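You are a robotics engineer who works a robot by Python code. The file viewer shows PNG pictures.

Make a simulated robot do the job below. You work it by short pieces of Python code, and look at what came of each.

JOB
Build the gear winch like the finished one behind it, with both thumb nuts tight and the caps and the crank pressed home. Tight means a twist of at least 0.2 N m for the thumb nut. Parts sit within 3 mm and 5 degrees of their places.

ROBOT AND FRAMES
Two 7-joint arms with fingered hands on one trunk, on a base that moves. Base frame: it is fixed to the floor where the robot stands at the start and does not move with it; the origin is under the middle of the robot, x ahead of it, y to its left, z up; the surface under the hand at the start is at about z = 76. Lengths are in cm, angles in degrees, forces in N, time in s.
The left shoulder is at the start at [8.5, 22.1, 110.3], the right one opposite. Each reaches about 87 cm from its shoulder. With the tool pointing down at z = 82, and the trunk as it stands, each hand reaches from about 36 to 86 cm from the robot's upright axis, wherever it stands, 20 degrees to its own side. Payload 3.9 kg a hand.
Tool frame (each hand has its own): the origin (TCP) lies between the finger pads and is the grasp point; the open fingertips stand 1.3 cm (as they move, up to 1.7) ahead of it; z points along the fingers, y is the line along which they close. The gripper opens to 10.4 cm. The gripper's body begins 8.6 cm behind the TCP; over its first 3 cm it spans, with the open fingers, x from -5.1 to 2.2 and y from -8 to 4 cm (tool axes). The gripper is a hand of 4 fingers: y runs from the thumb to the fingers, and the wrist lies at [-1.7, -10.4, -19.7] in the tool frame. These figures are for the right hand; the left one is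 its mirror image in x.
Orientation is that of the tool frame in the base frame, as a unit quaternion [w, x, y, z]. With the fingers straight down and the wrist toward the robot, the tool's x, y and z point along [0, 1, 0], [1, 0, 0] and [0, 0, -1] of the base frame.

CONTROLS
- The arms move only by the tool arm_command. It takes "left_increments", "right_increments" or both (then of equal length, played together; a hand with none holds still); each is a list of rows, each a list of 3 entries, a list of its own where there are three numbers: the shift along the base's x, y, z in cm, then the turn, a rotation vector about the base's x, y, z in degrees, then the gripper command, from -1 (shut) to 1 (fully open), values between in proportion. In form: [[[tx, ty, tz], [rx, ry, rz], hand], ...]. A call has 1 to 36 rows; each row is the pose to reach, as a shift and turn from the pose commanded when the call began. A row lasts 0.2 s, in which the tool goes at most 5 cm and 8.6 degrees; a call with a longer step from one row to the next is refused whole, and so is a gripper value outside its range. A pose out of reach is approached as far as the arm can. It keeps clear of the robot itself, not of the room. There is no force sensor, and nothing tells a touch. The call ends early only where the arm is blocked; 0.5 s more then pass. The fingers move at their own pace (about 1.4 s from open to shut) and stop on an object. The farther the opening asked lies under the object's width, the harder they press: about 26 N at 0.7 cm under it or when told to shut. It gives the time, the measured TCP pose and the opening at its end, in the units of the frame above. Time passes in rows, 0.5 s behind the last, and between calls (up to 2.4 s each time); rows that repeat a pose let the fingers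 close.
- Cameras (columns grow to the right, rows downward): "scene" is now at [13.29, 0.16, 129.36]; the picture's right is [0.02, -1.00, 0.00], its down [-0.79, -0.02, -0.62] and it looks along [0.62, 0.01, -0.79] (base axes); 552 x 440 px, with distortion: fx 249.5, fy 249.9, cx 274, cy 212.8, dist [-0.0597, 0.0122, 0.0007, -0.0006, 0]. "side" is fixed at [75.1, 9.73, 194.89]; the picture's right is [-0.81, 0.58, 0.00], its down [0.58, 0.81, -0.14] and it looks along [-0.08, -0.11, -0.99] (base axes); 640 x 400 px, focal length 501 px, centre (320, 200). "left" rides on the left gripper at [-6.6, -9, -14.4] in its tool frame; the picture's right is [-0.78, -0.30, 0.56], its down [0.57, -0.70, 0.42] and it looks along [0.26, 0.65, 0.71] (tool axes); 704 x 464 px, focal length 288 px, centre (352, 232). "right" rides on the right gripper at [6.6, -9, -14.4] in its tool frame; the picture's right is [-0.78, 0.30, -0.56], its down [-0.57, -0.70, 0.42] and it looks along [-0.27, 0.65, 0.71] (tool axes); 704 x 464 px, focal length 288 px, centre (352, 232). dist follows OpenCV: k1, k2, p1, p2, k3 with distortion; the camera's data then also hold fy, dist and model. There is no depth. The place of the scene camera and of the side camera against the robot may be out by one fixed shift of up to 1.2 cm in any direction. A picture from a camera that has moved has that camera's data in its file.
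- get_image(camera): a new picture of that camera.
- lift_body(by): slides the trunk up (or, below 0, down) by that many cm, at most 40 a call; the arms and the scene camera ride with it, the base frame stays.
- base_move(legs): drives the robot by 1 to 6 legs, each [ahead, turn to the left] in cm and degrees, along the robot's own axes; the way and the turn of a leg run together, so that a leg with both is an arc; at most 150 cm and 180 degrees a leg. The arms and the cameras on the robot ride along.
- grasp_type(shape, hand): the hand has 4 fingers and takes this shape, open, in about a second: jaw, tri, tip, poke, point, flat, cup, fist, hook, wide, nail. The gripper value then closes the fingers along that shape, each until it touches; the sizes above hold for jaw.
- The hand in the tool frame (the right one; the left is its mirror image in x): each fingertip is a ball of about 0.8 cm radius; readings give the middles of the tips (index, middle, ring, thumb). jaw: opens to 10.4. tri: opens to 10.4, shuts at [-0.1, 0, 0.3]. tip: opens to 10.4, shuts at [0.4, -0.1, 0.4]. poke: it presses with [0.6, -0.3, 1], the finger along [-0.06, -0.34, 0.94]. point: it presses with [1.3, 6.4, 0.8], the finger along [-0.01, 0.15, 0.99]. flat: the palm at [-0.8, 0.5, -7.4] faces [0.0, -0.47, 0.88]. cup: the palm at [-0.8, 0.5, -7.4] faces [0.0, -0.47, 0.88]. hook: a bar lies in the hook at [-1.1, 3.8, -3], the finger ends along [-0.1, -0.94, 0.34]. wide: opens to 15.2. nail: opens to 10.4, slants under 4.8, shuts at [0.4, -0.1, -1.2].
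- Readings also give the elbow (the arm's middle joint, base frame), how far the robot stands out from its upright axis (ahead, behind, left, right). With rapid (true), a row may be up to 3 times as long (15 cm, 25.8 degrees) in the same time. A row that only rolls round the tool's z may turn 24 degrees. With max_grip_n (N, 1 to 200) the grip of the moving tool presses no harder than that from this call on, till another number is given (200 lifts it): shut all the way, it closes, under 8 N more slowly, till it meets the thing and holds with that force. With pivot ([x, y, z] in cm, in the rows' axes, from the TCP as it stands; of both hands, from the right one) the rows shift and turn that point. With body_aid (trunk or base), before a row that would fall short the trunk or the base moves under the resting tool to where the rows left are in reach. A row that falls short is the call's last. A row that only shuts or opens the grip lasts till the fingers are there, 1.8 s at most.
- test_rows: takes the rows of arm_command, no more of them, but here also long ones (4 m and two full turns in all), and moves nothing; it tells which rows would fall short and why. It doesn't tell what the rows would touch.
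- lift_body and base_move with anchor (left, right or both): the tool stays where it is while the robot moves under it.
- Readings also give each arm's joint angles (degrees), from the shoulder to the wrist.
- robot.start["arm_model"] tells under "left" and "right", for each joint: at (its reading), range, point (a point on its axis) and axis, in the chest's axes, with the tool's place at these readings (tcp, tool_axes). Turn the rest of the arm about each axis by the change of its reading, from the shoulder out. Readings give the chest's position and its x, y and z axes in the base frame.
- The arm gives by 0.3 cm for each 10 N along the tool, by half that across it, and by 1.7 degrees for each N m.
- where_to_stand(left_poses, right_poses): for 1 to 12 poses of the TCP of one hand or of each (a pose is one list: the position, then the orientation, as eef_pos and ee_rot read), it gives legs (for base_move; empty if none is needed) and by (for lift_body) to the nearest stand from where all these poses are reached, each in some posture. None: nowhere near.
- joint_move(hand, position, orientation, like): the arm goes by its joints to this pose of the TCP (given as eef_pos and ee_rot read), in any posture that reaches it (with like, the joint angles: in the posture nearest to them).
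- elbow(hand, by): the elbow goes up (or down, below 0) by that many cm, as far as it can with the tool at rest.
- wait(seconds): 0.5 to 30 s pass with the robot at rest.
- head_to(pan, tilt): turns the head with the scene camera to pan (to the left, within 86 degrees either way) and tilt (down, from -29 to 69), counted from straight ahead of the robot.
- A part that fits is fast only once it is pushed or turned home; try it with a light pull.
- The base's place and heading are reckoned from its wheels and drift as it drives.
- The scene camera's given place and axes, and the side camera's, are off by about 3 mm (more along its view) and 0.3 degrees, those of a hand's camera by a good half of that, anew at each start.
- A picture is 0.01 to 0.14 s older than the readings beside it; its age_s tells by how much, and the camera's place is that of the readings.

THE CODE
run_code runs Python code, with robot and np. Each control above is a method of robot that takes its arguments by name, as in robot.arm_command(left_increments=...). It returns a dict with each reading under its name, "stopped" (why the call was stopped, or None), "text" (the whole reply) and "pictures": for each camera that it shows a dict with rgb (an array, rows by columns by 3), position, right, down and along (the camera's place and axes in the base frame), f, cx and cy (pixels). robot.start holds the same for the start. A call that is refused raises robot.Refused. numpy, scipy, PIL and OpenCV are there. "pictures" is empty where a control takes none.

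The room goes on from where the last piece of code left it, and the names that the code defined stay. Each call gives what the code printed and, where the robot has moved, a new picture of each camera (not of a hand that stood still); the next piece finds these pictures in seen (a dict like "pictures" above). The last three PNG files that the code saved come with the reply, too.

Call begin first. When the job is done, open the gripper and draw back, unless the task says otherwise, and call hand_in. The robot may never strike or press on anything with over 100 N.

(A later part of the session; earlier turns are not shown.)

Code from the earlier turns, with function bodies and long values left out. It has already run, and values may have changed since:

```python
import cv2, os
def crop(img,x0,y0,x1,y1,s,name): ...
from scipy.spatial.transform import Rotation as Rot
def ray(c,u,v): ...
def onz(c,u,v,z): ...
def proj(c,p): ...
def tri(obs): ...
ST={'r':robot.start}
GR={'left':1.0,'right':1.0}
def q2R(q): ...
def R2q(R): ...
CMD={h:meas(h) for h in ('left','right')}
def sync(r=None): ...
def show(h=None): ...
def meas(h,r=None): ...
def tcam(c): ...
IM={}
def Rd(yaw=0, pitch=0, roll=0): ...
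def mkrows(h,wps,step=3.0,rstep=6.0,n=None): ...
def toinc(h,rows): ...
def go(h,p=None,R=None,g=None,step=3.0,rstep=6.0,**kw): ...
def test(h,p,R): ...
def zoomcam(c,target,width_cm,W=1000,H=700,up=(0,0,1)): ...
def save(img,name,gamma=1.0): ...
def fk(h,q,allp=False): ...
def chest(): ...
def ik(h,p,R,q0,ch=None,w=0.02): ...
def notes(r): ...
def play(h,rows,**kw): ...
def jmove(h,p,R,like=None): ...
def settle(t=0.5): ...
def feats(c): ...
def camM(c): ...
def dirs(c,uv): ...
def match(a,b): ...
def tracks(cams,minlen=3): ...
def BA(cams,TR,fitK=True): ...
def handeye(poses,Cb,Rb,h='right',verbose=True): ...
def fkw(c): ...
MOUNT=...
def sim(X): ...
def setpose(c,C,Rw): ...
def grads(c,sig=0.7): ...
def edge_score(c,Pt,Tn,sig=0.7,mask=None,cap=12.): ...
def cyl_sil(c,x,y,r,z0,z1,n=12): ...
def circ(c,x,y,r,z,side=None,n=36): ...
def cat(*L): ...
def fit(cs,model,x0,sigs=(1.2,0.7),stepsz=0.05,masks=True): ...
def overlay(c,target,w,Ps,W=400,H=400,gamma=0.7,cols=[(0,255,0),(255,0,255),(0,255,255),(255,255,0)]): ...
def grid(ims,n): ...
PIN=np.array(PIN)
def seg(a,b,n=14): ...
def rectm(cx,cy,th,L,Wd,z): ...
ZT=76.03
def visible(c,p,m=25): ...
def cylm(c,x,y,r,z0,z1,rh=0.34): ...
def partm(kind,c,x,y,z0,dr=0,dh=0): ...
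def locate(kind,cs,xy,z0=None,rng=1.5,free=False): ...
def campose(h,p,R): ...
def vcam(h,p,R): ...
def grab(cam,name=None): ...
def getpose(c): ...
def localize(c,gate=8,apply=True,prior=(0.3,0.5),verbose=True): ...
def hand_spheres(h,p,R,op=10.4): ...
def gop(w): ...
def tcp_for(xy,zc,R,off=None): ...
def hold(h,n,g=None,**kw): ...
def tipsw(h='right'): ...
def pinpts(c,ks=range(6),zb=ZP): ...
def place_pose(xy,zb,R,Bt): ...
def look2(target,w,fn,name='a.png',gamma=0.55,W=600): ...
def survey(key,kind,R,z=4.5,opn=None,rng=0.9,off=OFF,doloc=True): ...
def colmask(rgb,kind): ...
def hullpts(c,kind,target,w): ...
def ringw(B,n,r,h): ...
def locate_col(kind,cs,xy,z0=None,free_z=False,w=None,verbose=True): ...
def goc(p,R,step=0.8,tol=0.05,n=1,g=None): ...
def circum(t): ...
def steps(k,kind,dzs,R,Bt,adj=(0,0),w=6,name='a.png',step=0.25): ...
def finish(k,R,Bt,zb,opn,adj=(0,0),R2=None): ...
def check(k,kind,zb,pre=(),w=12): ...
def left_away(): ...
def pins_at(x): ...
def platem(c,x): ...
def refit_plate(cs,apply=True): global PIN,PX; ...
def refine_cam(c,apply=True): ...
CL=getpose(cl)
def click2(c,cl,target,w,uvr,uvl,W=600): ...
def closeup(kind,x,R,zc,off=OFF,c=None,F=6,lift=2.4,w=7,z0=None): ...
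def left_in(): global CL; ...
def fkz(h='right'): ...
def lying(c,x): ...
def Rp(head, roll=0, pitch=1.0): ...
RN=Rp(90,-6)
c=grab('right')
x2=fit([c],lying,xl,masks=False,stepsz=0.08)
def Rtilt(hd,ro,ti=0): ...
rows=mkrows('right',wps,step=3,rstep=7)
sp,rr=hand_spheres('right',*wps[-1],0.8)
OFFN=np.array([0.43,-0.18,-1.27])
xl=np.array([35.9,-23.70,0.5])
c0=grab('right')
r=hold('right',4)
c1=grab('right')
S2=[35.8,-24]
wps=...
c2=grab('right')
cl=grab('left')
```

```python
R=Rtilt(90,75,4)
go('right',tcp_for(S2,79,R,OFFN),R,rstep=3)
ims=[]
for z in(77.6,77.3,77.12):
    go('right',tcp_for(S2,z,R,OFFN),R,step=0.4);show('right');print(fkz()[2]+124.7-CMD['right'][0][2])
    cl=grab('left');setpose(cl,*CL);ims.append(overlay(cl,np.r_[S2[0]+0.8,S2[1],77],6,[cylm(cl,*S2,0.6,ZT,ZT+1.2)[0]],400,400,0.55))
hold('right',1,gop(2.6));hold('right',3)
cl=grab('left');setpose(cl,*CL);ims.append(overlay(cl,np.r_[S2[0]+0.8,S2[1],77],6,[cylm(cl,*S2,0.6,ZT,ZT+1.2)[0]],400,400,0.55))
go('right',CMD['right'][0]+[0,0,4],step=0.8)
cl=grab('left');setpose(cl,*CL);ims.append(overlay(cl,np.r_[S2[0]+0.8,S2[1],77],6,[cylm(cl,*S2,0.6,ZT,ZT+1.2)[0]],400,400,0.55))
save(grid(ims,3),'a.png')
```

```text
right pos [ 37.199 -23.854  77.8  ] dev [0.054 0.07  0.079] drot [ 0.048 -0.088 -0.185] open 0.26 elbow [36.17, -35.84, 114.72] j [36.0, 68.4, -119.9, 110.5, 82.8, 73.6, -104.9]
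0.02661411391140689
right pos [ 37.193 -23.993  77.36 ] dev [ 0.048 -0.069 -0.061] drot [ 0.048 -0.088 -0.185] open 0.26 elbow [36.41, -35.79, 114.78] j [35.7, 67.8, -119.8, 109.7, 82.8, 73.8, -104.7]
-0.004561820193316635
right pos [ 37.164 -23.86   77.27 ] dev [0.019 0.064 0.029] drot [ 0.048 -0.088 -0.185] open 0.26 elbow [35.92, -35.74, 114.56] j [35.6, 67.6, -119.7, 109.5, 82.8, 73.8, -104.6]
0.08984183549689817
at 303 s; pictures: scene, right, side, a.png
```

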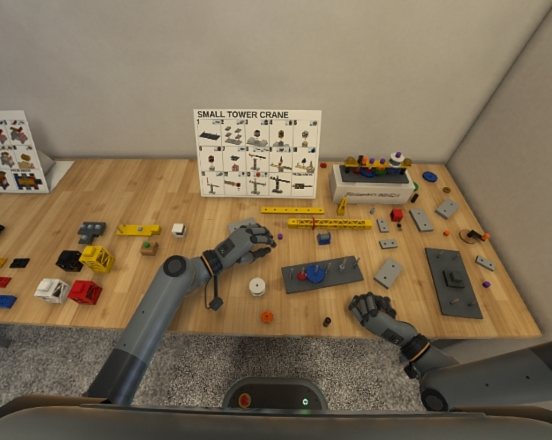

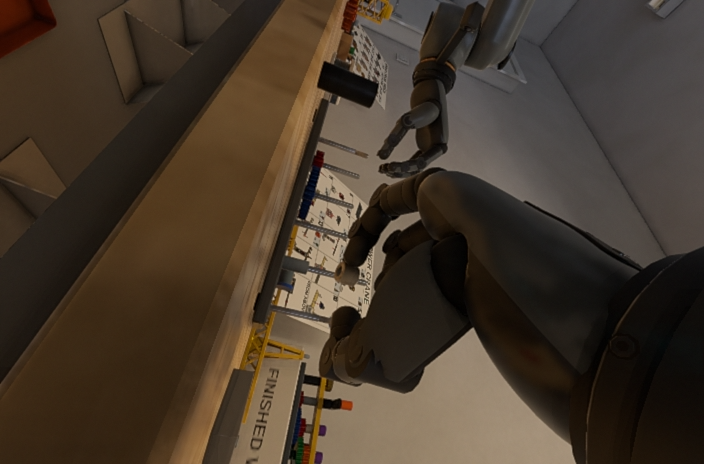

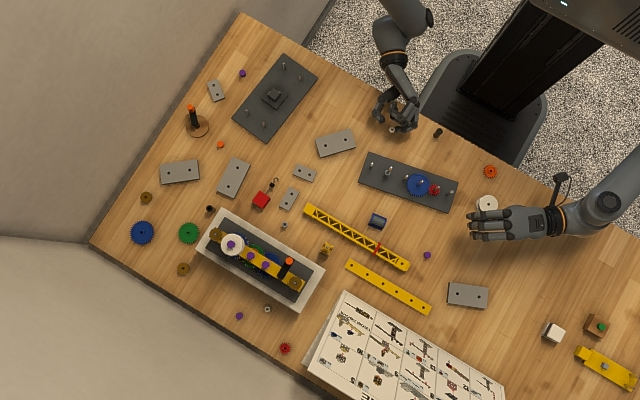

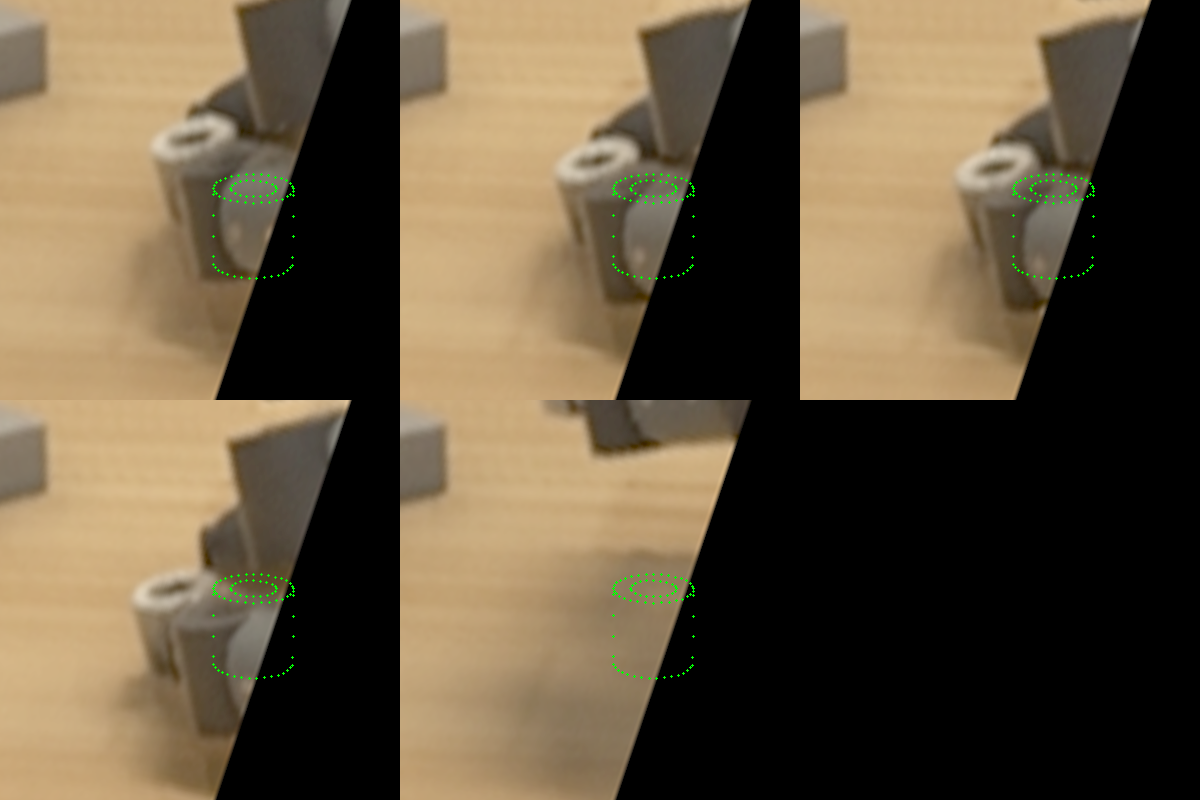

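```python
c2=grab('right');cl=grab('left');setpose(cl,*CL);s1=grab('side')
ti=tipsw()[0];print(ti,ST['r']['right_fingertips'])
save(grid([overlay(cc,ti+[0.3,-0.7,0],w,[ti],600,600,0.5) for cc,w in ((c2,5),(cl,6))],2),'a.png')
save(cv2.resize(s1['rgb'][105:150,370:420],None,fx=12,fy=12,interpolation=cv2.INTER_CUBIC),'b.png',0.6)
```

```text
[ 35.885 -21.778  81.081] [[0.95, 1.98, -1.18], [-1.11, -0.49, -4.58], [-3.01, -0.71, -5.35], [0.01, -2.18, -1.3]]
at 303 s; pictures: a.png, b.png
```

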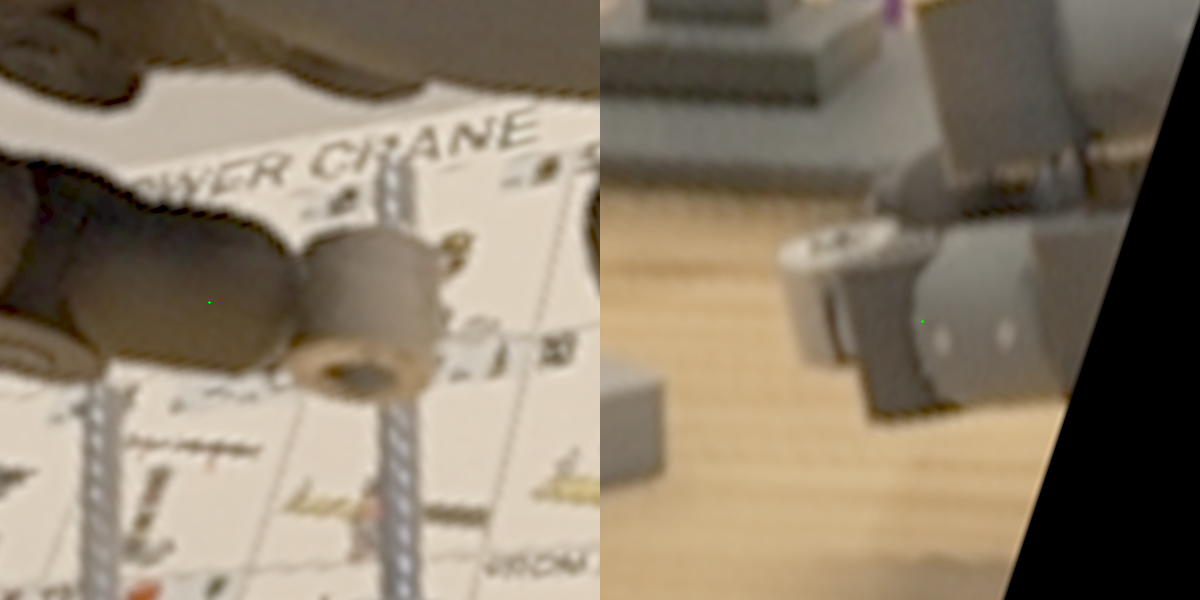

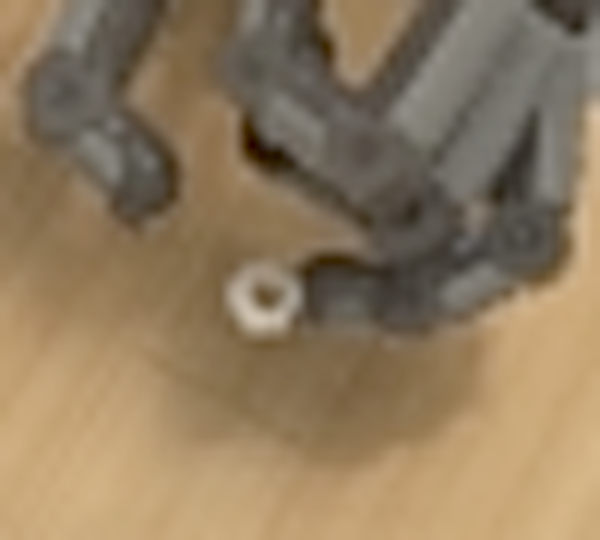

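```python
go('right',CMD['right'][0]+[-1.0,-1.5,-0.8],step=0.8)
ST['r']=robot.grasp_type(shape='point',hand='right');GR['right']=1;settle(1);show('right');print(ST['r']['right_fingertips'])
c2=grab('right');cl=grab('left');setpose(cl,*CL)
ti=tipsw()[0];print(ti)
save(grid([overlay(cc,ti+[0.8,0,0],w,[ti],600,600,0.5) for cc,w in ((c2,6),(cl,7))],2),'a.png')
```

```text
right pos [ 36.176 -25.414  80.51 ] dev [0.031 0.01  0.069] drot [ 0.048 -0.088 -0.185] open 0.01 elbow [35.64, -37.42, 117.81] j [37.5, 74.7, -121.8, 116.1, 80.2, 73.3, -104.5]
[[1.32, 6.3, 0.01], [-1.09, -0.72, -5.64], [-3.0, -1.05, -6.17], [1.93, 3.0, -2.78]]
[ 36.199 -18.989  80.578]
at 307 s; pictures: scene, right, side, a.png
```

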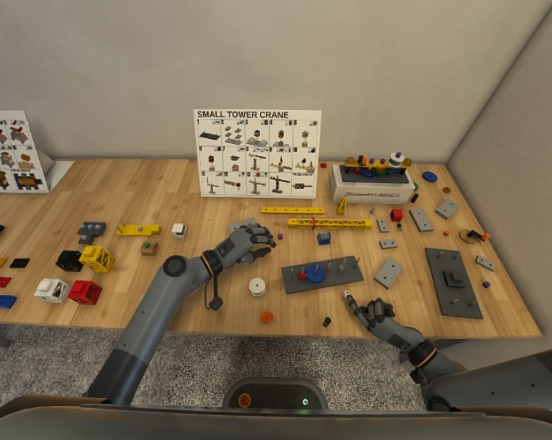

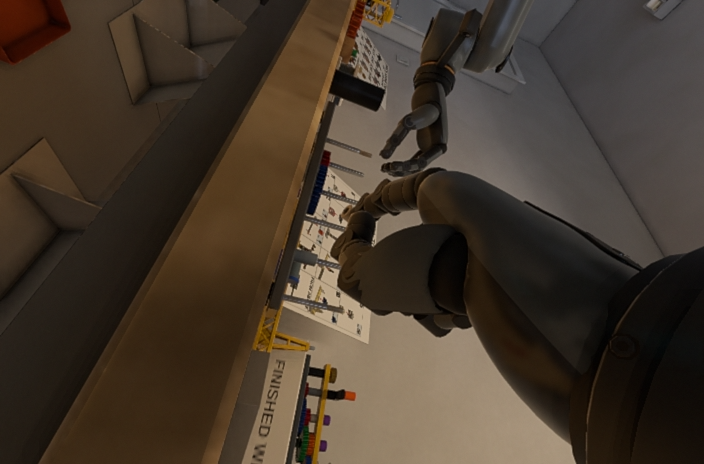

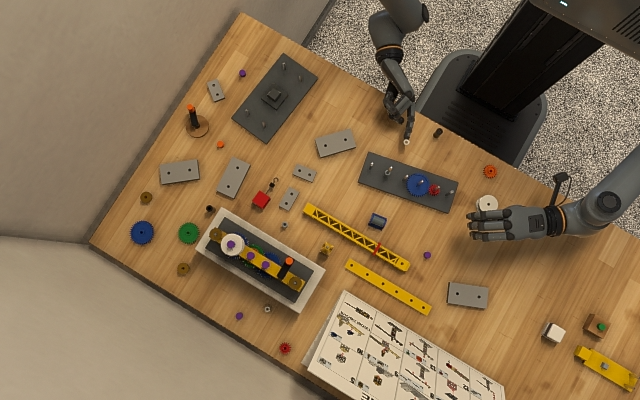

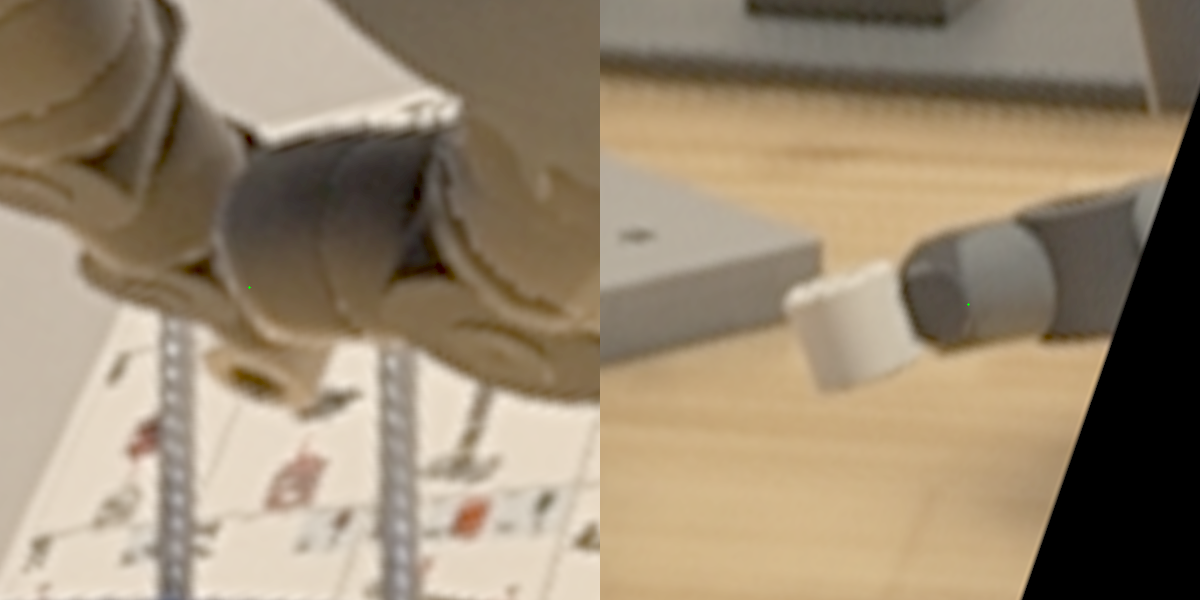

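```python
pb=click2(c2,cl,ti+[0.8,0,0],6,(257,380),(900+(874-900)*7/6,300+(366-300)*7/6))
def tubem(c,B,n,r,h,rh=0,top=None):
    B=np.array(B,float);n=np.array(n,float)/np.linalg.norm(n);d=B-c['position'];s=np.cross(d,n);s/=np.linalg.norm(s);m=np.cross(n,s);m*=np.sign(-m@d)
    L=[seg(B+s*r*k,B+s*r*k+n*h,max(6,int(h*6))) for k in(1,-1)]
    up=(-d)@n>h
    def arc(o,rr,t0,t1,k=14):
        t=np.linspace(t0,t1,k)[:,None];return o+rr*(m*np.cos(t)+s*np.sin(t)),-m*np.sin(t)+s*np.cos(t)
    f,b=(B+n*h,B) if up else (B,B+n*h)
    L+=[arc(f,r,0,6.1,24),arc(b,r,-1.4,1.4)]
    if rh: L.append(arc(f,rh,0,6,14))
    return cat(*L)
xs=fit([c2,cl],lambda c,x:tubem(c,x[:3],[x[3],x[4],1],0.6,1.2,0.34),np.r_[pb,0.45,-0.12],masks=False,stepsz=0.05);print(xs)
save(grid([overlay(cc,ti+[1.2,0,0],4,[tubem(cc,xs[:3],[xs[3],xs[4],1],0.6,1.2,0.34)[0]],500,500,0.5) for cc in (c2,cl)],2),'a.png')
p0,R0c=CMD['right'];nw=np.array([xs[3],xs[4],1]);nw/=np.linalg.norm(nw)
Bt=R0c.inv().apply(xs[:3]-p0);nt=R0c.inv().apply(nw);print(Bt,nt)
def upright(R,nt):
    n=R.apply(nt);ax=np.cross(n,[0,0,1]);return Rot.from_rotvec(ax/np.linalg.norm(ax)*np.arccos(n[2]))*R
for yw in(0,15,30):
    R=Rot.from_euler('z',yw,degrees=True)*upright(R0c,nt);p=place_pose(PIN[3],PIN[3,2]-1.0,R,Bt)
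    sp,rr=hand_spheres('right',p,R,0.8);print(yw,'finger dir',R.apply([0,0.15,0.99]),'thumb',p+R.apply([1.93,3,-2.78]),p+R.apply([2.3,0,-4]));print(np.c_[sp,sp[:,2]-rr][:7]);print(ik('right',p,R,ST['r']['right_joint angles']));print(test('right',p,R).split('\n')[0])
```

```text
pt [ 37.19  -18.301  79.927] res [array([ 1.8, -5.8]), array([0.1, 6.3])]
[ 37.235 -18.248  79.903   0.419  -0.241]
[1.868 6.934 1.183] [-0.991  0.008  0.136]
0 finger dir [0.983 0.136 0.136] thumb [ 40.957 -18.45   81.117] [ 39.758 -21.43   80.559]
[[ 23.52  -31.625  82.3    76.8  ]
 [ 27.938 -28.289  82.827  78.327]
 [ 31.797 -24.343  83.08   79.08 ]
 [ 33.833 -20.373  83.386  80.086]
 [ 36.425 -24.9    82.401  80.401]
 [ 29.156 -31.036  74.397  71.897]
 [ 28.97  -30.257  77.304  75.804]]
(array([-21.384,  46.716, -40.65 , 100.813,  23.672,  42.475, -95.869]), np.float64(0.0002226764742516053), np.float64(0.0006661109275921243), array([ -1.322, -41.747, 104.682]), np.float64(43.18666285244646))
every row is in reach
15 finger dir [0.914 0.385 0.136] thumb [ 42.095 -19.346  81.117] [ 41.708 -22.534  80.559]
[[ 28.662 -36.585  82.3    76.8  ]
 [ 32.066 -32.219  82.827  78.327]
 [ 34.773 -27.408  83.08   79.08 ]
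 [ 35.712 -23.047  83.386  80.086]
 [ 39.387 -26.749  82.401  80.401]
 [ 33.954 -34.557  74.397  71.897]
 [ 33.573 -33.853  77.304  75.804]]
(array([ -7.854,  55.689, -50.707,  91.404,  18.241,  52.834, -81.683]), np.float64(7.286299384605799e-05), np.float64(0.00020347362378604023), array([  5.13 , -44.975, 106.638]), np.float64(52.596288732577136))
every row is in reach
30 finger dir [0.783 0.609 0.136] thumb [ 43.426 -19.916  81.117] [ 43.878 -23.096  80.559]
[[ 34.913 -40.045  82.3    76.8  ]
 [ 37.071 -34.946  82.827  78.327]
 [ 38.441 -29.599  83.08   79.08 ]
 [ 38.218 -25.143  83.386  80.086]
 [ 42.727 -27.768  82.401  80.401]
 [ 39.5   -36.716  74.397  71.897]
 [ 38.95  -36.135  77.304  75.804]]
(array([  3.029,  54.177, -54.343,  76.418,   4.406,  65.954, -65.494]), np.float64(0.00011489004593183304), np.float64(0.0006081492422118365), array([  9.974, -44.398, 106.091]), np.float64(49.0460126954671))
every row is in reach
at 307 s; pictures: scene, side, a.png
```

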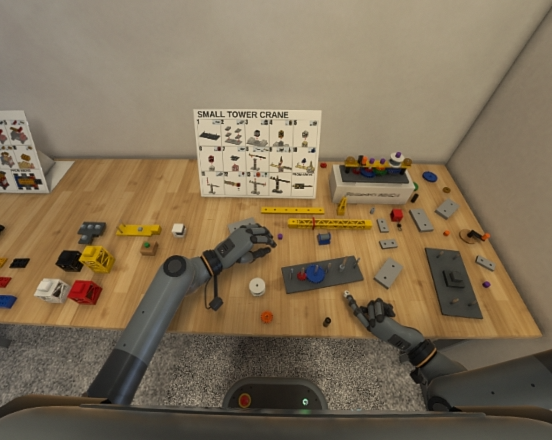

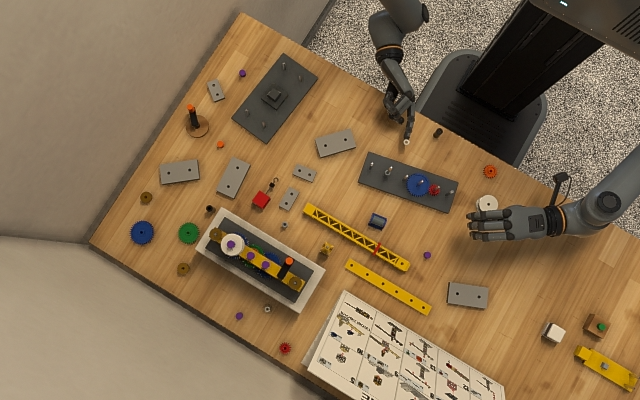

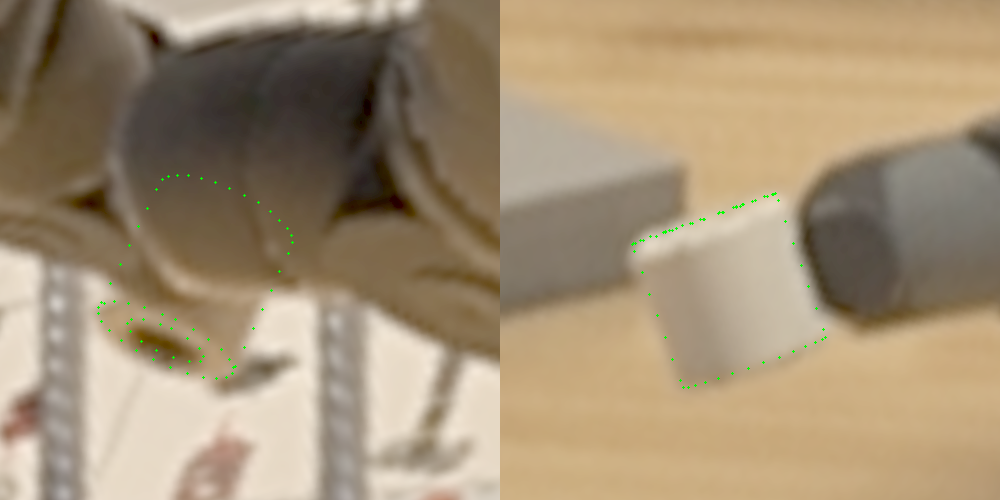

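```python
for n,q in (('pl1',[(10,270),(62,455)]),('pl3',[(10,230),(205,455)])):
    print([onz(IM[n],u,v,ZT) for u,v in q])
z=overlay(IM['pl1'],[28.3,-20,76],14,[[[a,l,ZT] for l in np.arange(-30,-8,0.5)] for a in(27.5,28,28.5)],700,500);save(z,'a.png')
for yw in(-15,-19,-24):
    R=Rot.from_euler('z',yw,degrees=True)*Rot.from_euler('y',4,degrees=True)*upright(R0c,nt);p=place_pose(PIN[3],PIN[3,2]-1.0,R,Bt)
    sp,rr=hand_spheres('right',p,R,0.8);print(yw,'finger dir',R.apply([0,0.15,0.99]),'axis',R.apply(nt),'mcp',p+R.apply([1.2,3.5,-8]),'cam',p+R.apply(MOUNT['right'][0]));print(np.c_[sp,sp[:,2]-rr][:7]);print(ik('right',p,R,ST['r']['right_joint angles']));print(test('right',p,R).split('\n')[0])
```

```text
[array([ 27.983, -14.75 ,  76.03 ]), array([ 27.799, -26.488,  76.03 ])]
[array([33.593, -1.958, 76.03 ]), array([ 28.847, -29.061,  76.03 ])]
-15 finger dir [ 0.991 -0.125  0.067] axis [ 0.067 -0.018  0.998] mcp [ 35.133 -15.371  81.78 ] cam [ 26.001 -25.449  75.915]
[[ 19.924 -25.527  83.791  78.291]
 [ 25.08  -23.455  84.01   79.51 ]
 [ 29.837 -20.644  83.993  79.993]
 [ 32.847 -17.34   84.156  80.856]
 [ 34.106 -22.365  82.992  80.992]
 [ 24.975 -26.27   75.515  73.015]
 [ 25.193 -25.523  78.428  76.928]]
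(array([-35.857,  24.281, -28.233, 106.499,  10.967,  29.632, -97.353]), np.float64(0.000487720425112169), np.float64(0.0012395326041858559), array([ -9.097, -31.652, 102.049]), np.float64(30.14293062657582))
every row is in reach
-19 finger dir [ 0.98  -0.194  0.067] axis [ 0.066 -0.023  0.998] mcp [ 35.101 -14.686  81.78 ] cam [ 25.288 -24.102  75.915]
[[ 19.22  -23.756  83.791  78.291]
 [ 24.509 -22.049  84.01   79.51 ]
 [ 29.451 -19.577  83.993  79.993]
 [ 32.683 -16.491  84.156  80.856]
 [ 33.589 -21.591  82.992  80.992]
 [ 24.208 -24.85   75.515  73.015]
 [ 24.478 -24.12   78.428  76.928]]
(array([ -37.835,   19.802,  -27.883,  107.39 ,   12.131,   28.615, -101.996]), np.float64(0.0005435459557942154), np.float64(0.0015125011639517021), array([-10.038, -29.355, 101.862]), np.float64(28.16521797619498))
every row is in reach
-24 finger dir [ 0.959 -0.279  0.067] axis [ 0.064 -0.028  0.998] mcp [ 35.129 -13.829  81.78 ] cam [ 24.533 -22.355  75.915]
[[ 18.518 -21.481  83.791  78.291]
 [ 23.935 -20.241  84.01   79.51 ]
 [ 29.073 -18.209  83.993  79.993]
 [ 32.563 -15.416  84.156  80.856]
 [ 33.021 -20.576  82.992  80.992]
 [ 23.391 -23.005  75.515  73.015]
 [ 23.724 -22.301  78.428  76.928]]
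(array([ -39.885,   14.837,  -28.105,  108.439,   15.335,   27.926, -109.17 ]), np.float64(0.0006160399241192304), np.float64(0.0019989357379846346), array([-10.879, -26.738, 101.802]), np.float64(26.114698811020816))
every row is in reach
at 307 s; pictures: scene, side, a.png
```

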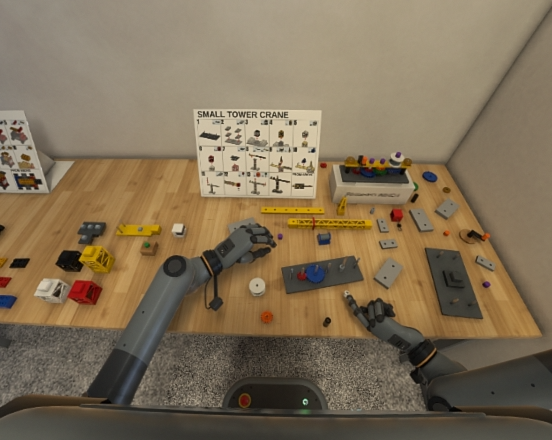

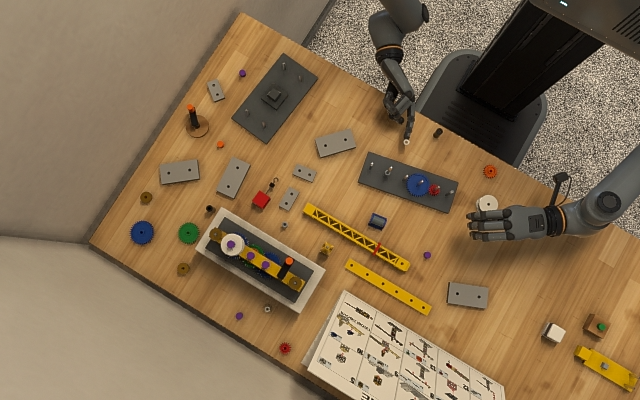

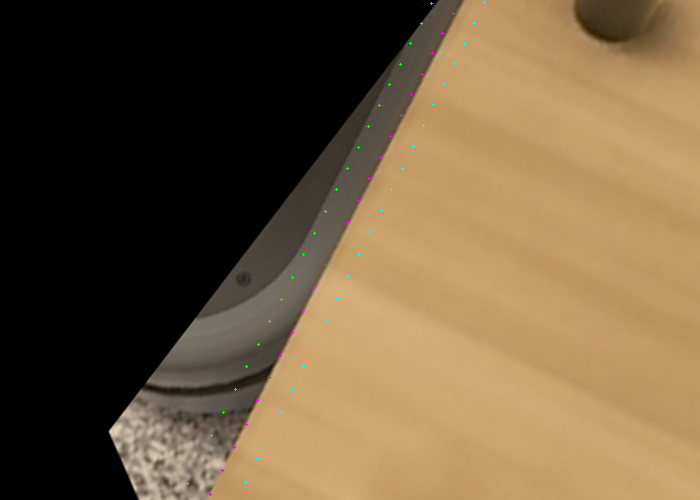

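```python
RP=Rot.from_euler('z',-18,degrees=True)*Rot.from_euler('y',3.5,degrees=True)*upright(R0c,nt)
go('right',CMD['right'][0]+[0,0,8],step=1.5)
go('right',place_pose(PIN[3]+[-2,0,0],88,RP,Bt),RP,step=1.5,rstep=4);show('right')
go('right',place_pose(PIN[3],PIN[3,2]+0.8,RP,Bt),RP,step=1.0);settle();show('right');print(ST['r']['right_fingertips'])
c=grab('right');cl=grab('left');setpose(cl,*CL);print(refine_cam(c),refine_cam(cl,False))
x=PIN[3];B=x+[0,0,0.8]
save(grid([overlay(cc,x+[0,0,0.8],5,[tubem(cc,B,RP.apply(nt),0.6,1.2,0.34)[0],pinpts(cc)],600,600,0.5) for cc in (c,cl)],2),'a.png')
```

```text
right pos [ 39.464 -20.785  89.76 ] dev [ 0.026 -0.06   0.038] drot [-0.226  0.178 -0.346] open 0.01 elbow [36.54, -36.2, 115.96] j [36.3, 71.4, -110.0, 133.0, 98.9, 82.9, -148.4]
right pos [ 41.379 -20.676  85.25 ] dev [-0.059  0.05  -0.022] drot [-0.081  0.121 -0.178] open 9.59 elbow [36.2, -34.7, 112.95] j [34.3, 64.7, -107.8, 122.4, 99.6, 82.3, -144.4]
[[1.32, 6.39, -0.1], [-1.09, -0.72, -5.64], [-3.0, -1.05, -6.17], [1.87, 2.95, -2.62]]
[-0.088] [-0.101]
at 313 s; pictures: scene, right, side, a.png
```

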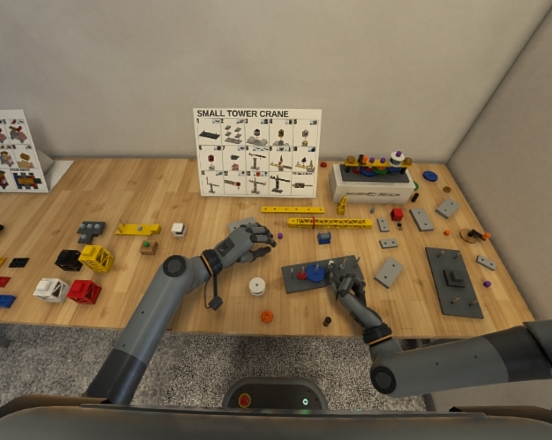

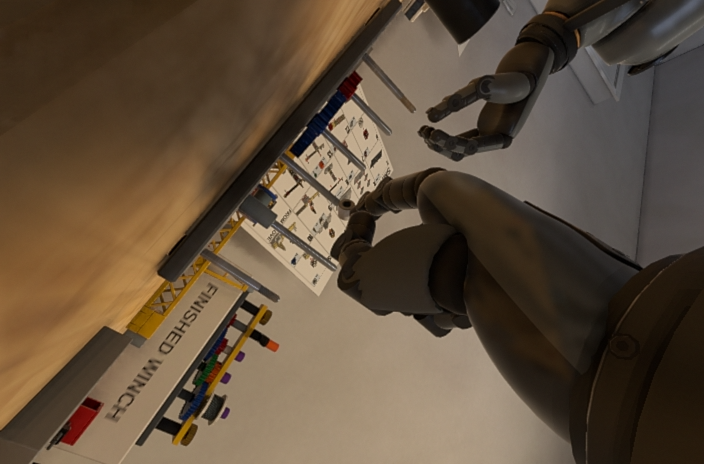

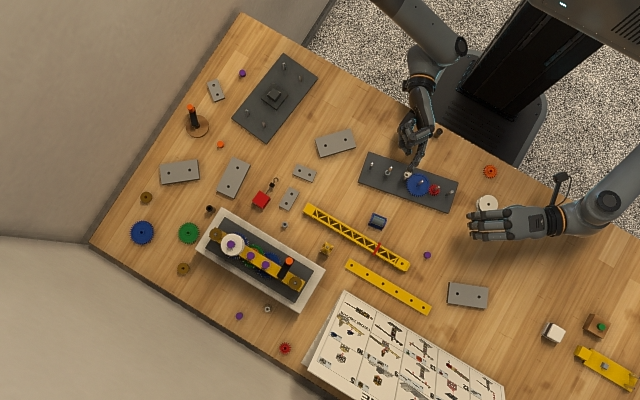

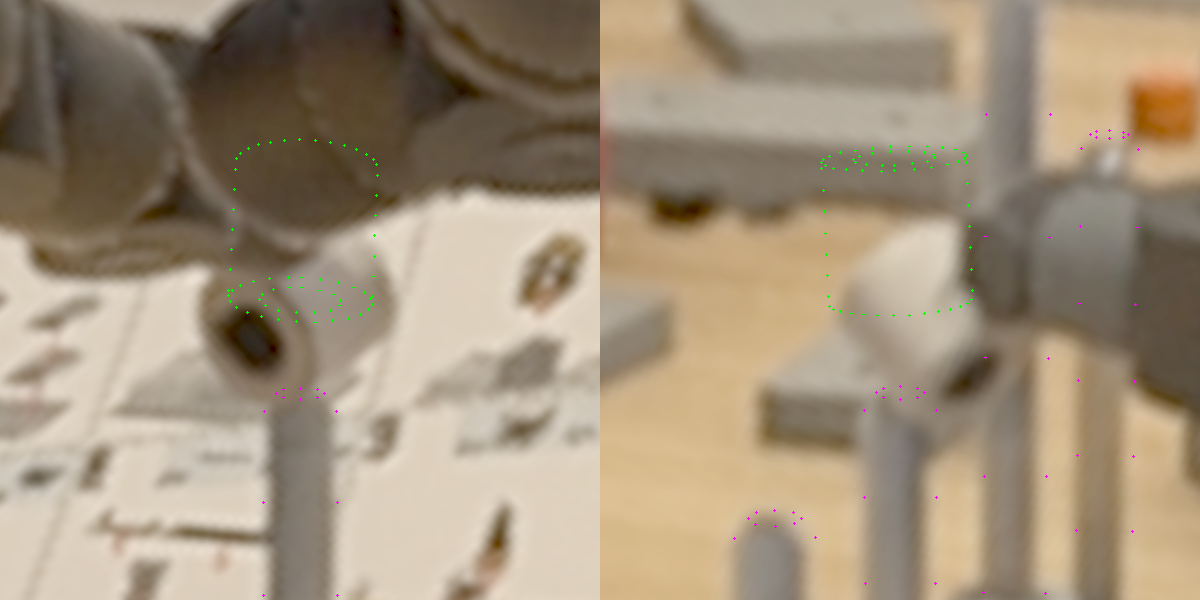

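```python
Ct=CMD['right'][1].inv().apply(x+[0,0,0.7]-CMD['right'][0])
Rq=Rot.from_euler('z',-5,degrees=True)*R0c
def cpose(c,R): return np.array(c,float)-R.apply(Ct)
wps=[(cpose(x+[-1,0,1.6],RP),RP),(cpose([39.5,-19,82.5],Rot.from_euler('z',-10,degrees=True)*Rot.from_euler('y',10,degrees=True)*upright(R0c,nt)),Rot.from_euler('z',-10,degrees=True)*Rot.from_euler('y',10,degrees=True)*upright(R0c,nt)),(cpose([37.5,-21.5,79.5],Rq),Rq),(cpose([37.5,-21.5,77.6],Rq),Rq)]
for p,R in wps:
    sp,rr=hand_spheres('right',p,R,0.8);print(np.round(np.c_[sp,sp[:,2]-rr][2:6],1).tolist(),p+R.apply([[1.2,3.5,-8],[1.93,3,-2.78],[2.3,0,-4]]).round(1))
play('right',mkrows('right',wps,step=2.5,rstep=6));show('right')
c=grab('right');cl=grab('left');setpose(cl,*CL)
save(overlay(cl,[37.5,-21.5,77.6],8,[[37.5,-21.5,77.6]],600,600,0.55),'a.png')
```

```text
[[28.5, -19.8, 86.6, 82.6], [31.7, -16.7, 86.8, 83.5], [32.7, -21.8, 85.6, 83.6], [23.4, -25.2, 78.1, 75.6]] [[ 34.138 -14.826  84.372]
 [ 38.938 -17.026  84.072]
 [ 36.838 -19.526  83.572]]
[[25.3, -26.4, 86.2, 82.2], [28.0, -22.9, 86.1, 82.8], [29.6, -27.7, 84.7, 82.7], [20.1, -32.3, 78.1, 75.6]] [[ 29.913 -20.614  83.571]
 [ 34.913 -22.114  82.671]
 [ 33.113 -24.814  82.371]]
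[[24.6, -30.8, 83.6, 79.6], [27.1, -27.1, 84.0, 80.7], [28.6, -31.4, 81.1, 79.1], [18.2, -35.0, 75.3, 72.8]] [[ 28.319 -24.178  81.831]
 [ 33.119 -24.978  79.631]
 [ 31.419 -27.678  79.031]]
[[24.6, -30.8, 81.7, 77.7], [27.1, -27.1, 82.1, 78.8], [28.6, -31.4, 79.2, 77.2], [18.2, -35.0, 73.4, 70.9]] [[ 28.319 -24.178  79.931]
 [ 33.119 -24.978  77.731]
 [ 31.419 -27.678  77.131]]
right pos [ 35.945 -28.578  78.2  ] dev [ 0.125  0.    -0.031] drot [-0.04   0.008  0.239] open 0.0 elbow [34.93, -37.35, 116.13] j [33.5, 72.6, -119.9, 110.6, 82.3, 77.1, -102.9]
at 315 s; pictures: scene, right, side, a.png
```

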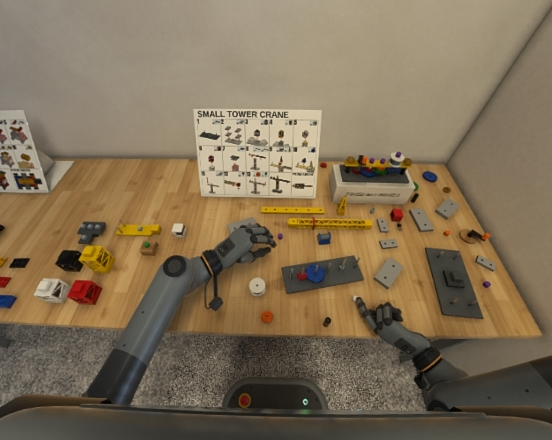

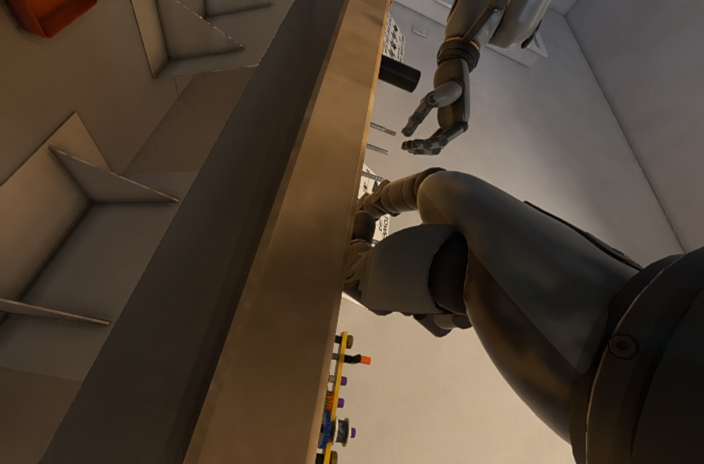

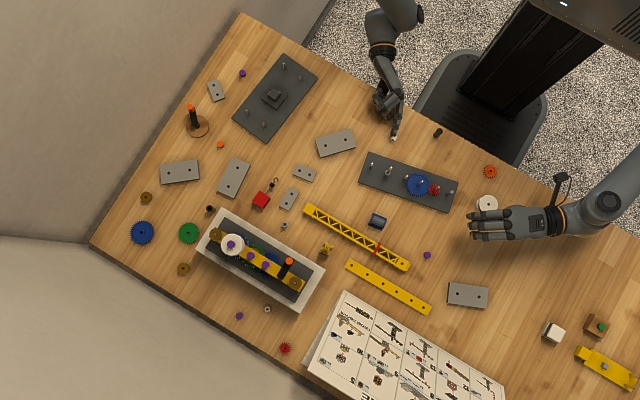

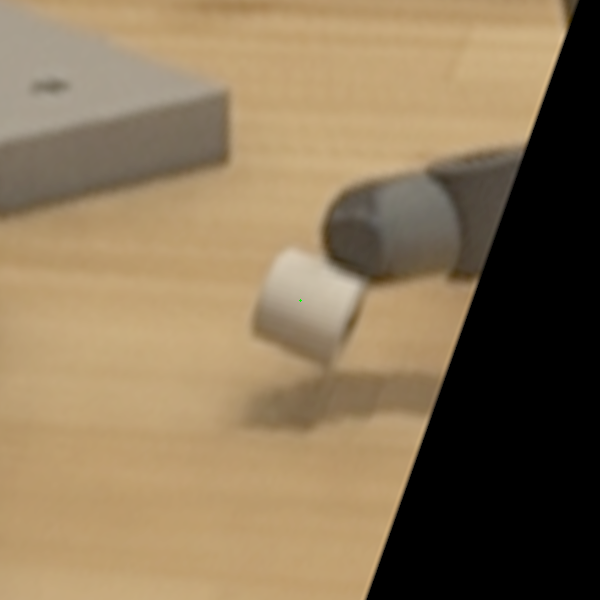

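```python
Ct=CMD['right'][1].inv().apply(np.array([36.75,-21.3,77.85])-CMD['right'][0])
Rq2=Rot.from_euler('x',-6,degrees=True)*Rot.from_euler('y',9,degrees=True)*Rq
ims=[]
def snapL(t,w=6):
    cl=grab('left');setpose(cl,*CL);return overlay(cl,t,w,[[t[0],t[1],ZT]],400,400,0.55)
for cpt in([36.75,-21.3,77.75],[36.75,-21.3,77.25],[36.45,-21.3,77.05],[36.2,-21.3,76.8]):
    go('right',cpose(cpt,Rq2),Rq2,step=0.3,rstep=4);print(fkz()[2]+124.7-CMD['right'][0][2],CMD['right'][0]+Rq2.apply([[2.8,0,-4],[2.8,3,-2.8],[2.1,6.3,0]]))
    ims.append(snapL([37.2,-21.5,77]))
save(grid(ims,2),'a.png')
```

```text
0.051494438363036465 [[ 31.204 -27.548  78.029]
 [ 32.826 -24.76   77.837]
 [ 36.22  -21.988  77.688]]
0.16338976755005774 [[ 31.204 -27.548  77.529]
 [ 32.826 -24.76   77.337]
 [ 36.22  -21.988  77.188]]
0.06426043789656433 [[ 30.904 -27.548  77.329]
 [ 32.526 -24.76   77.137]
 [ 35.92  -21.988  76.988]]
0.21950376626878665 [[ 30.654 -27.548  77.079]
 [ 32.276 -24.76   76.887]
 [ 35.67  -21.988  76.738]]
at 318 s; pictures: scene, right, side, a.png
```

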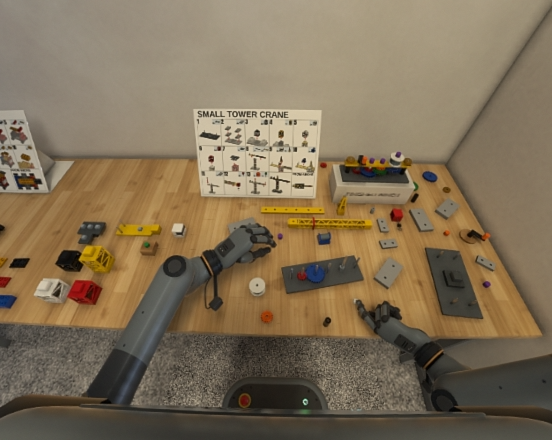

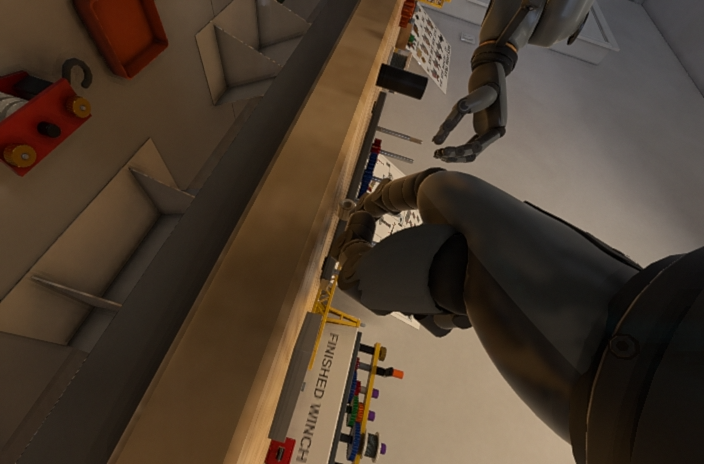

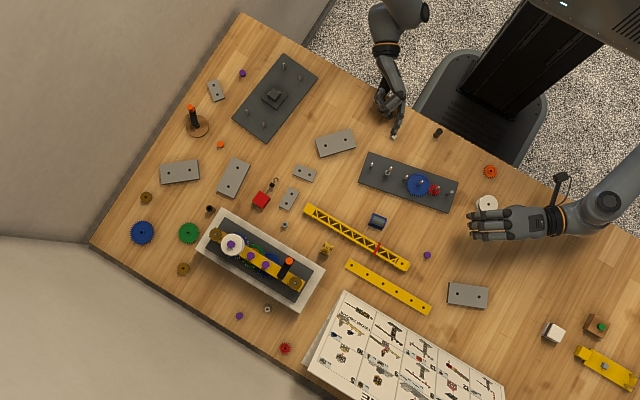

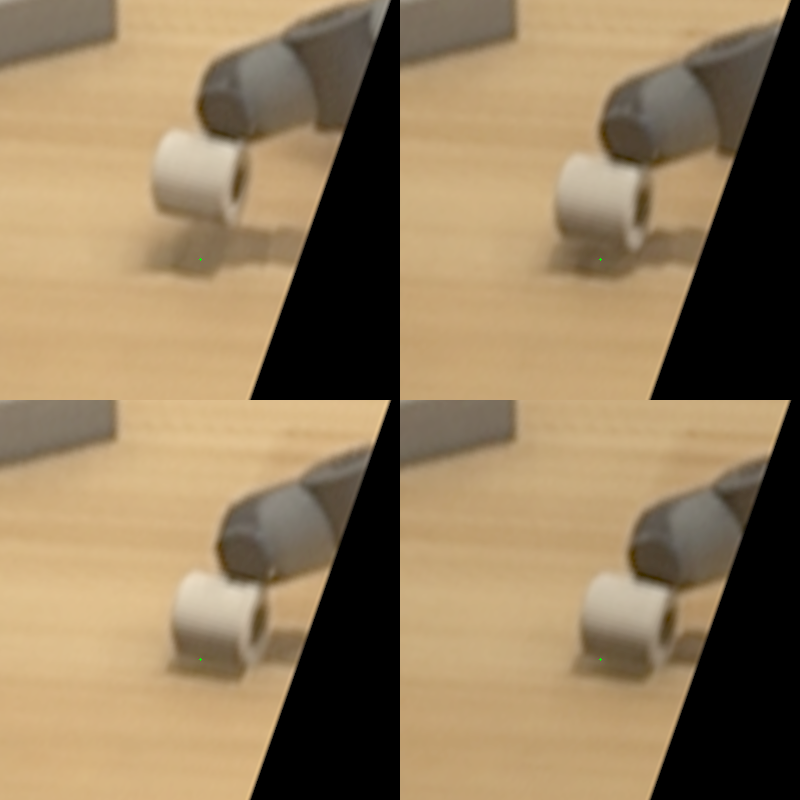

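```python
ims=[]
for cpt in([35.7,-21.3,76.85],[35.2,-21.3,77.0],[34.9,-21.3,77.5],[34.9,-21.3,78.2]):
    go('right',cpose(cpt,Rq2),Rq2,step=0.25,rstep=4);print(fkz()[2]+124.7-CMD['right'][0][2])
    ims.append(snapL([36.8,-21.5,77]))
save(grid(ims,2),'a.png')
```

```text
0.045606883642591356
-0.00685511567350261
0.03526185501435464
0.189806319138782
at 322 s; pictures: scene, right, side, a.png
```

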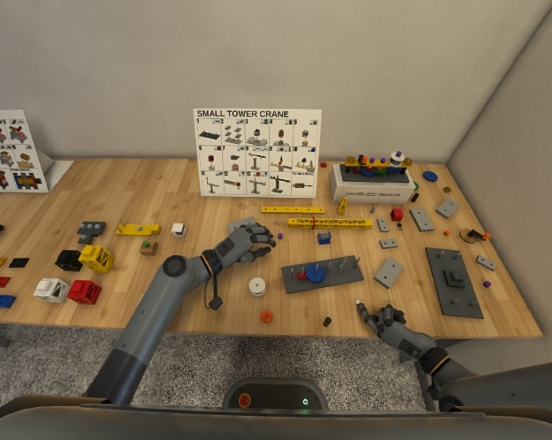

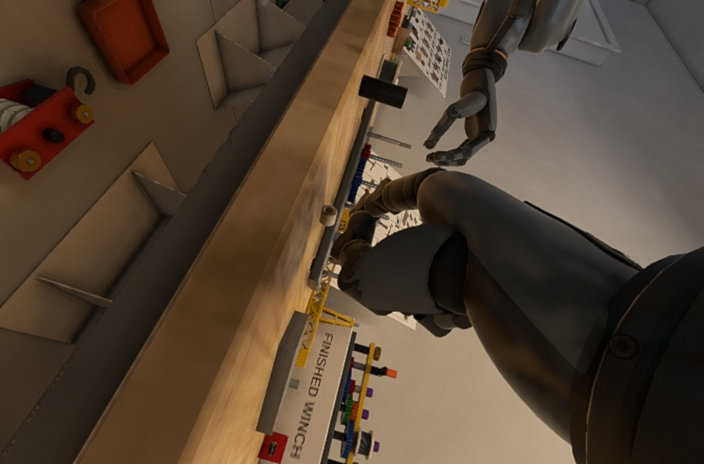

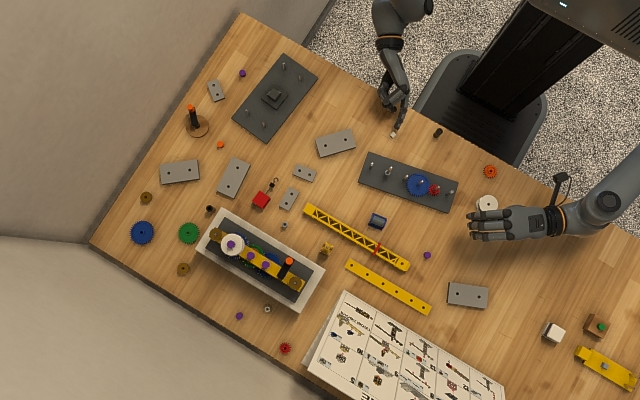

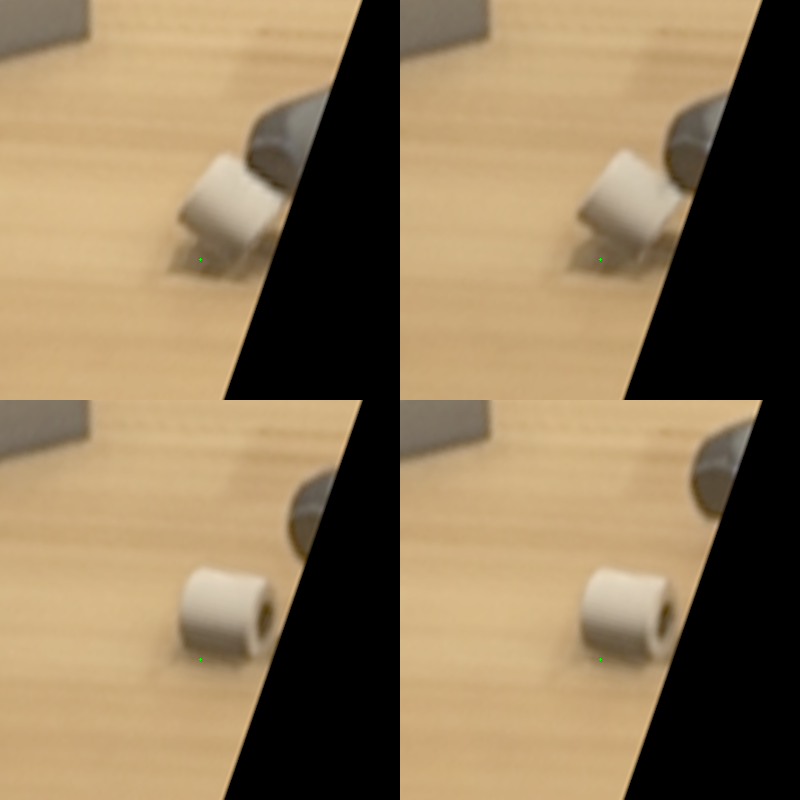

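```python
c=grab('right');print(refine_cam(c));cl=grab('left');setpose(cl,*CL)
zl=zoomcam(cl,[36.8,-21.5,77],6,400,400);g0=onz(zl,227,213,ZT+0.6);print(g0)
o=tri([(zl,227,213),(c,328,215)]);print(o)
best=None
for ph in(-40,-20,0,20):
    x=fit([c,cl],lying,np.r_[o[0][:2],ph],masks=False,stepsz=0.1);sc=sum(edge_score(k,*lying(k,x)) for k in(c,cl));print(x,sc)
    if best is None or sc>best[0]: best=(sc,x)
xl=best[1]
TIP=np.array([1.32,6.35,-0.03]);tw=CMD['right'][0]+CMD['right'][1].apply(TIP);print(tw,ST['r']['right_fingertips'])
save(grid([overlay(cc,np.r_[xl[:2],77.3],5,[lying(cc,xl)[0],tw],500,500,0.55) for cc in (c,cl)],2),'a.png')
```

```text
[-0.093]
[ 36.448 -21.93   76.63 ]
(array([ 36.455, -21.947,  76.645]), [array([-0.3, -1.4]), array([-0.2, -0.2])])
[ 36.588 -21.92  -19.71 ] 75.75868413498806
[ 36.429 -21.982  -8.365] 86.5302505042194
[ 36.429 -21.982  -8.356] 86.53020236279595
[ 36.429 -21.982  -8.347] 86.53017846136376
[ 34.641 -22.055  78.869] [[1.26, 6.23, -0.1], [-1.09, -0.72, -5.64], [-3.0, -1.05, -6.17], [1.87, 2.95, -2.62]]
at 322 s; pictures: a.png
```

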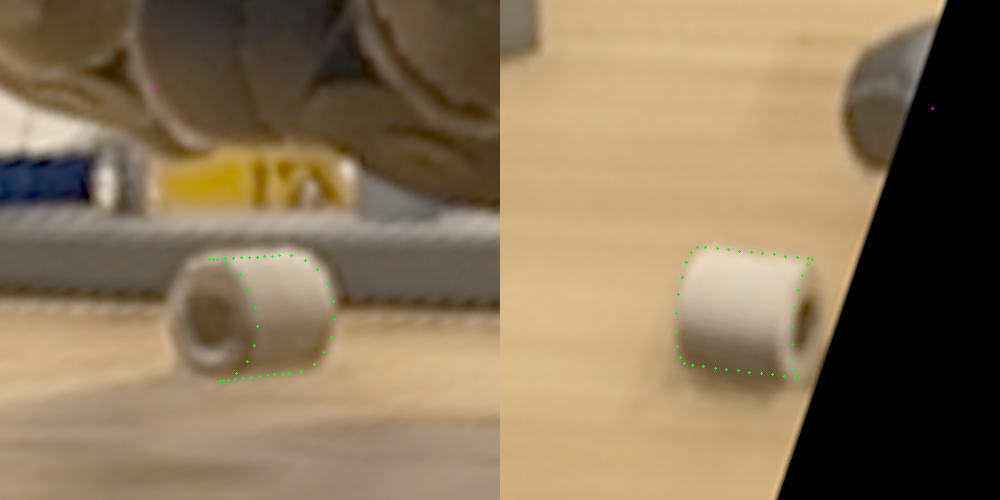

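```python
u=np.array([np.cos(np.radians(xl[2])),np.sin(np.radians(xl[2])),0]);piv=np.r_[xl[:2],ZT]-0.6*u
def flip_pose(X,Z): return piv-u*X+[0,0,Z]-np.array([0.36,0,0])-Rq2.apply(TIP)
def fl(th,s0=0.8):
    t=np.radians(th);s=s0-0.55*t;return -s*np.cos(t)+1.77*np.sin(t),s*np.sin(t)+1.77*np.cos(t)-0.13
ims=[]
go('right',flip_pose(-0.8,2.6),Rq2,step=0.6);ims.append(snapL([36.3,-22,77]))
go('right',flip_pose(*fl(0)),Rq2,step=0.25);ims.append(snapL([36.3,-22,77]))
for ths in((5,10,15,20),(25,30,35,40),(45,50,55)):
    play('right',mkrows('right',[(flip_pose(*fl(t)),Rq2) for t in ths],step=0.15));ims.append(snapL([36.3,-22,77]))
c=grab('right');ims.append(overlay(c,[35.7,-22,77],6,[piv],400,400,0.55))
save(grid(ims,3),'a.png');print(fl(55))
```

```text
(np.float64(1.2938645884276674), np.float64(1.1080706952921644))
at 330 s; pictures: scene, right, side, a.png
```

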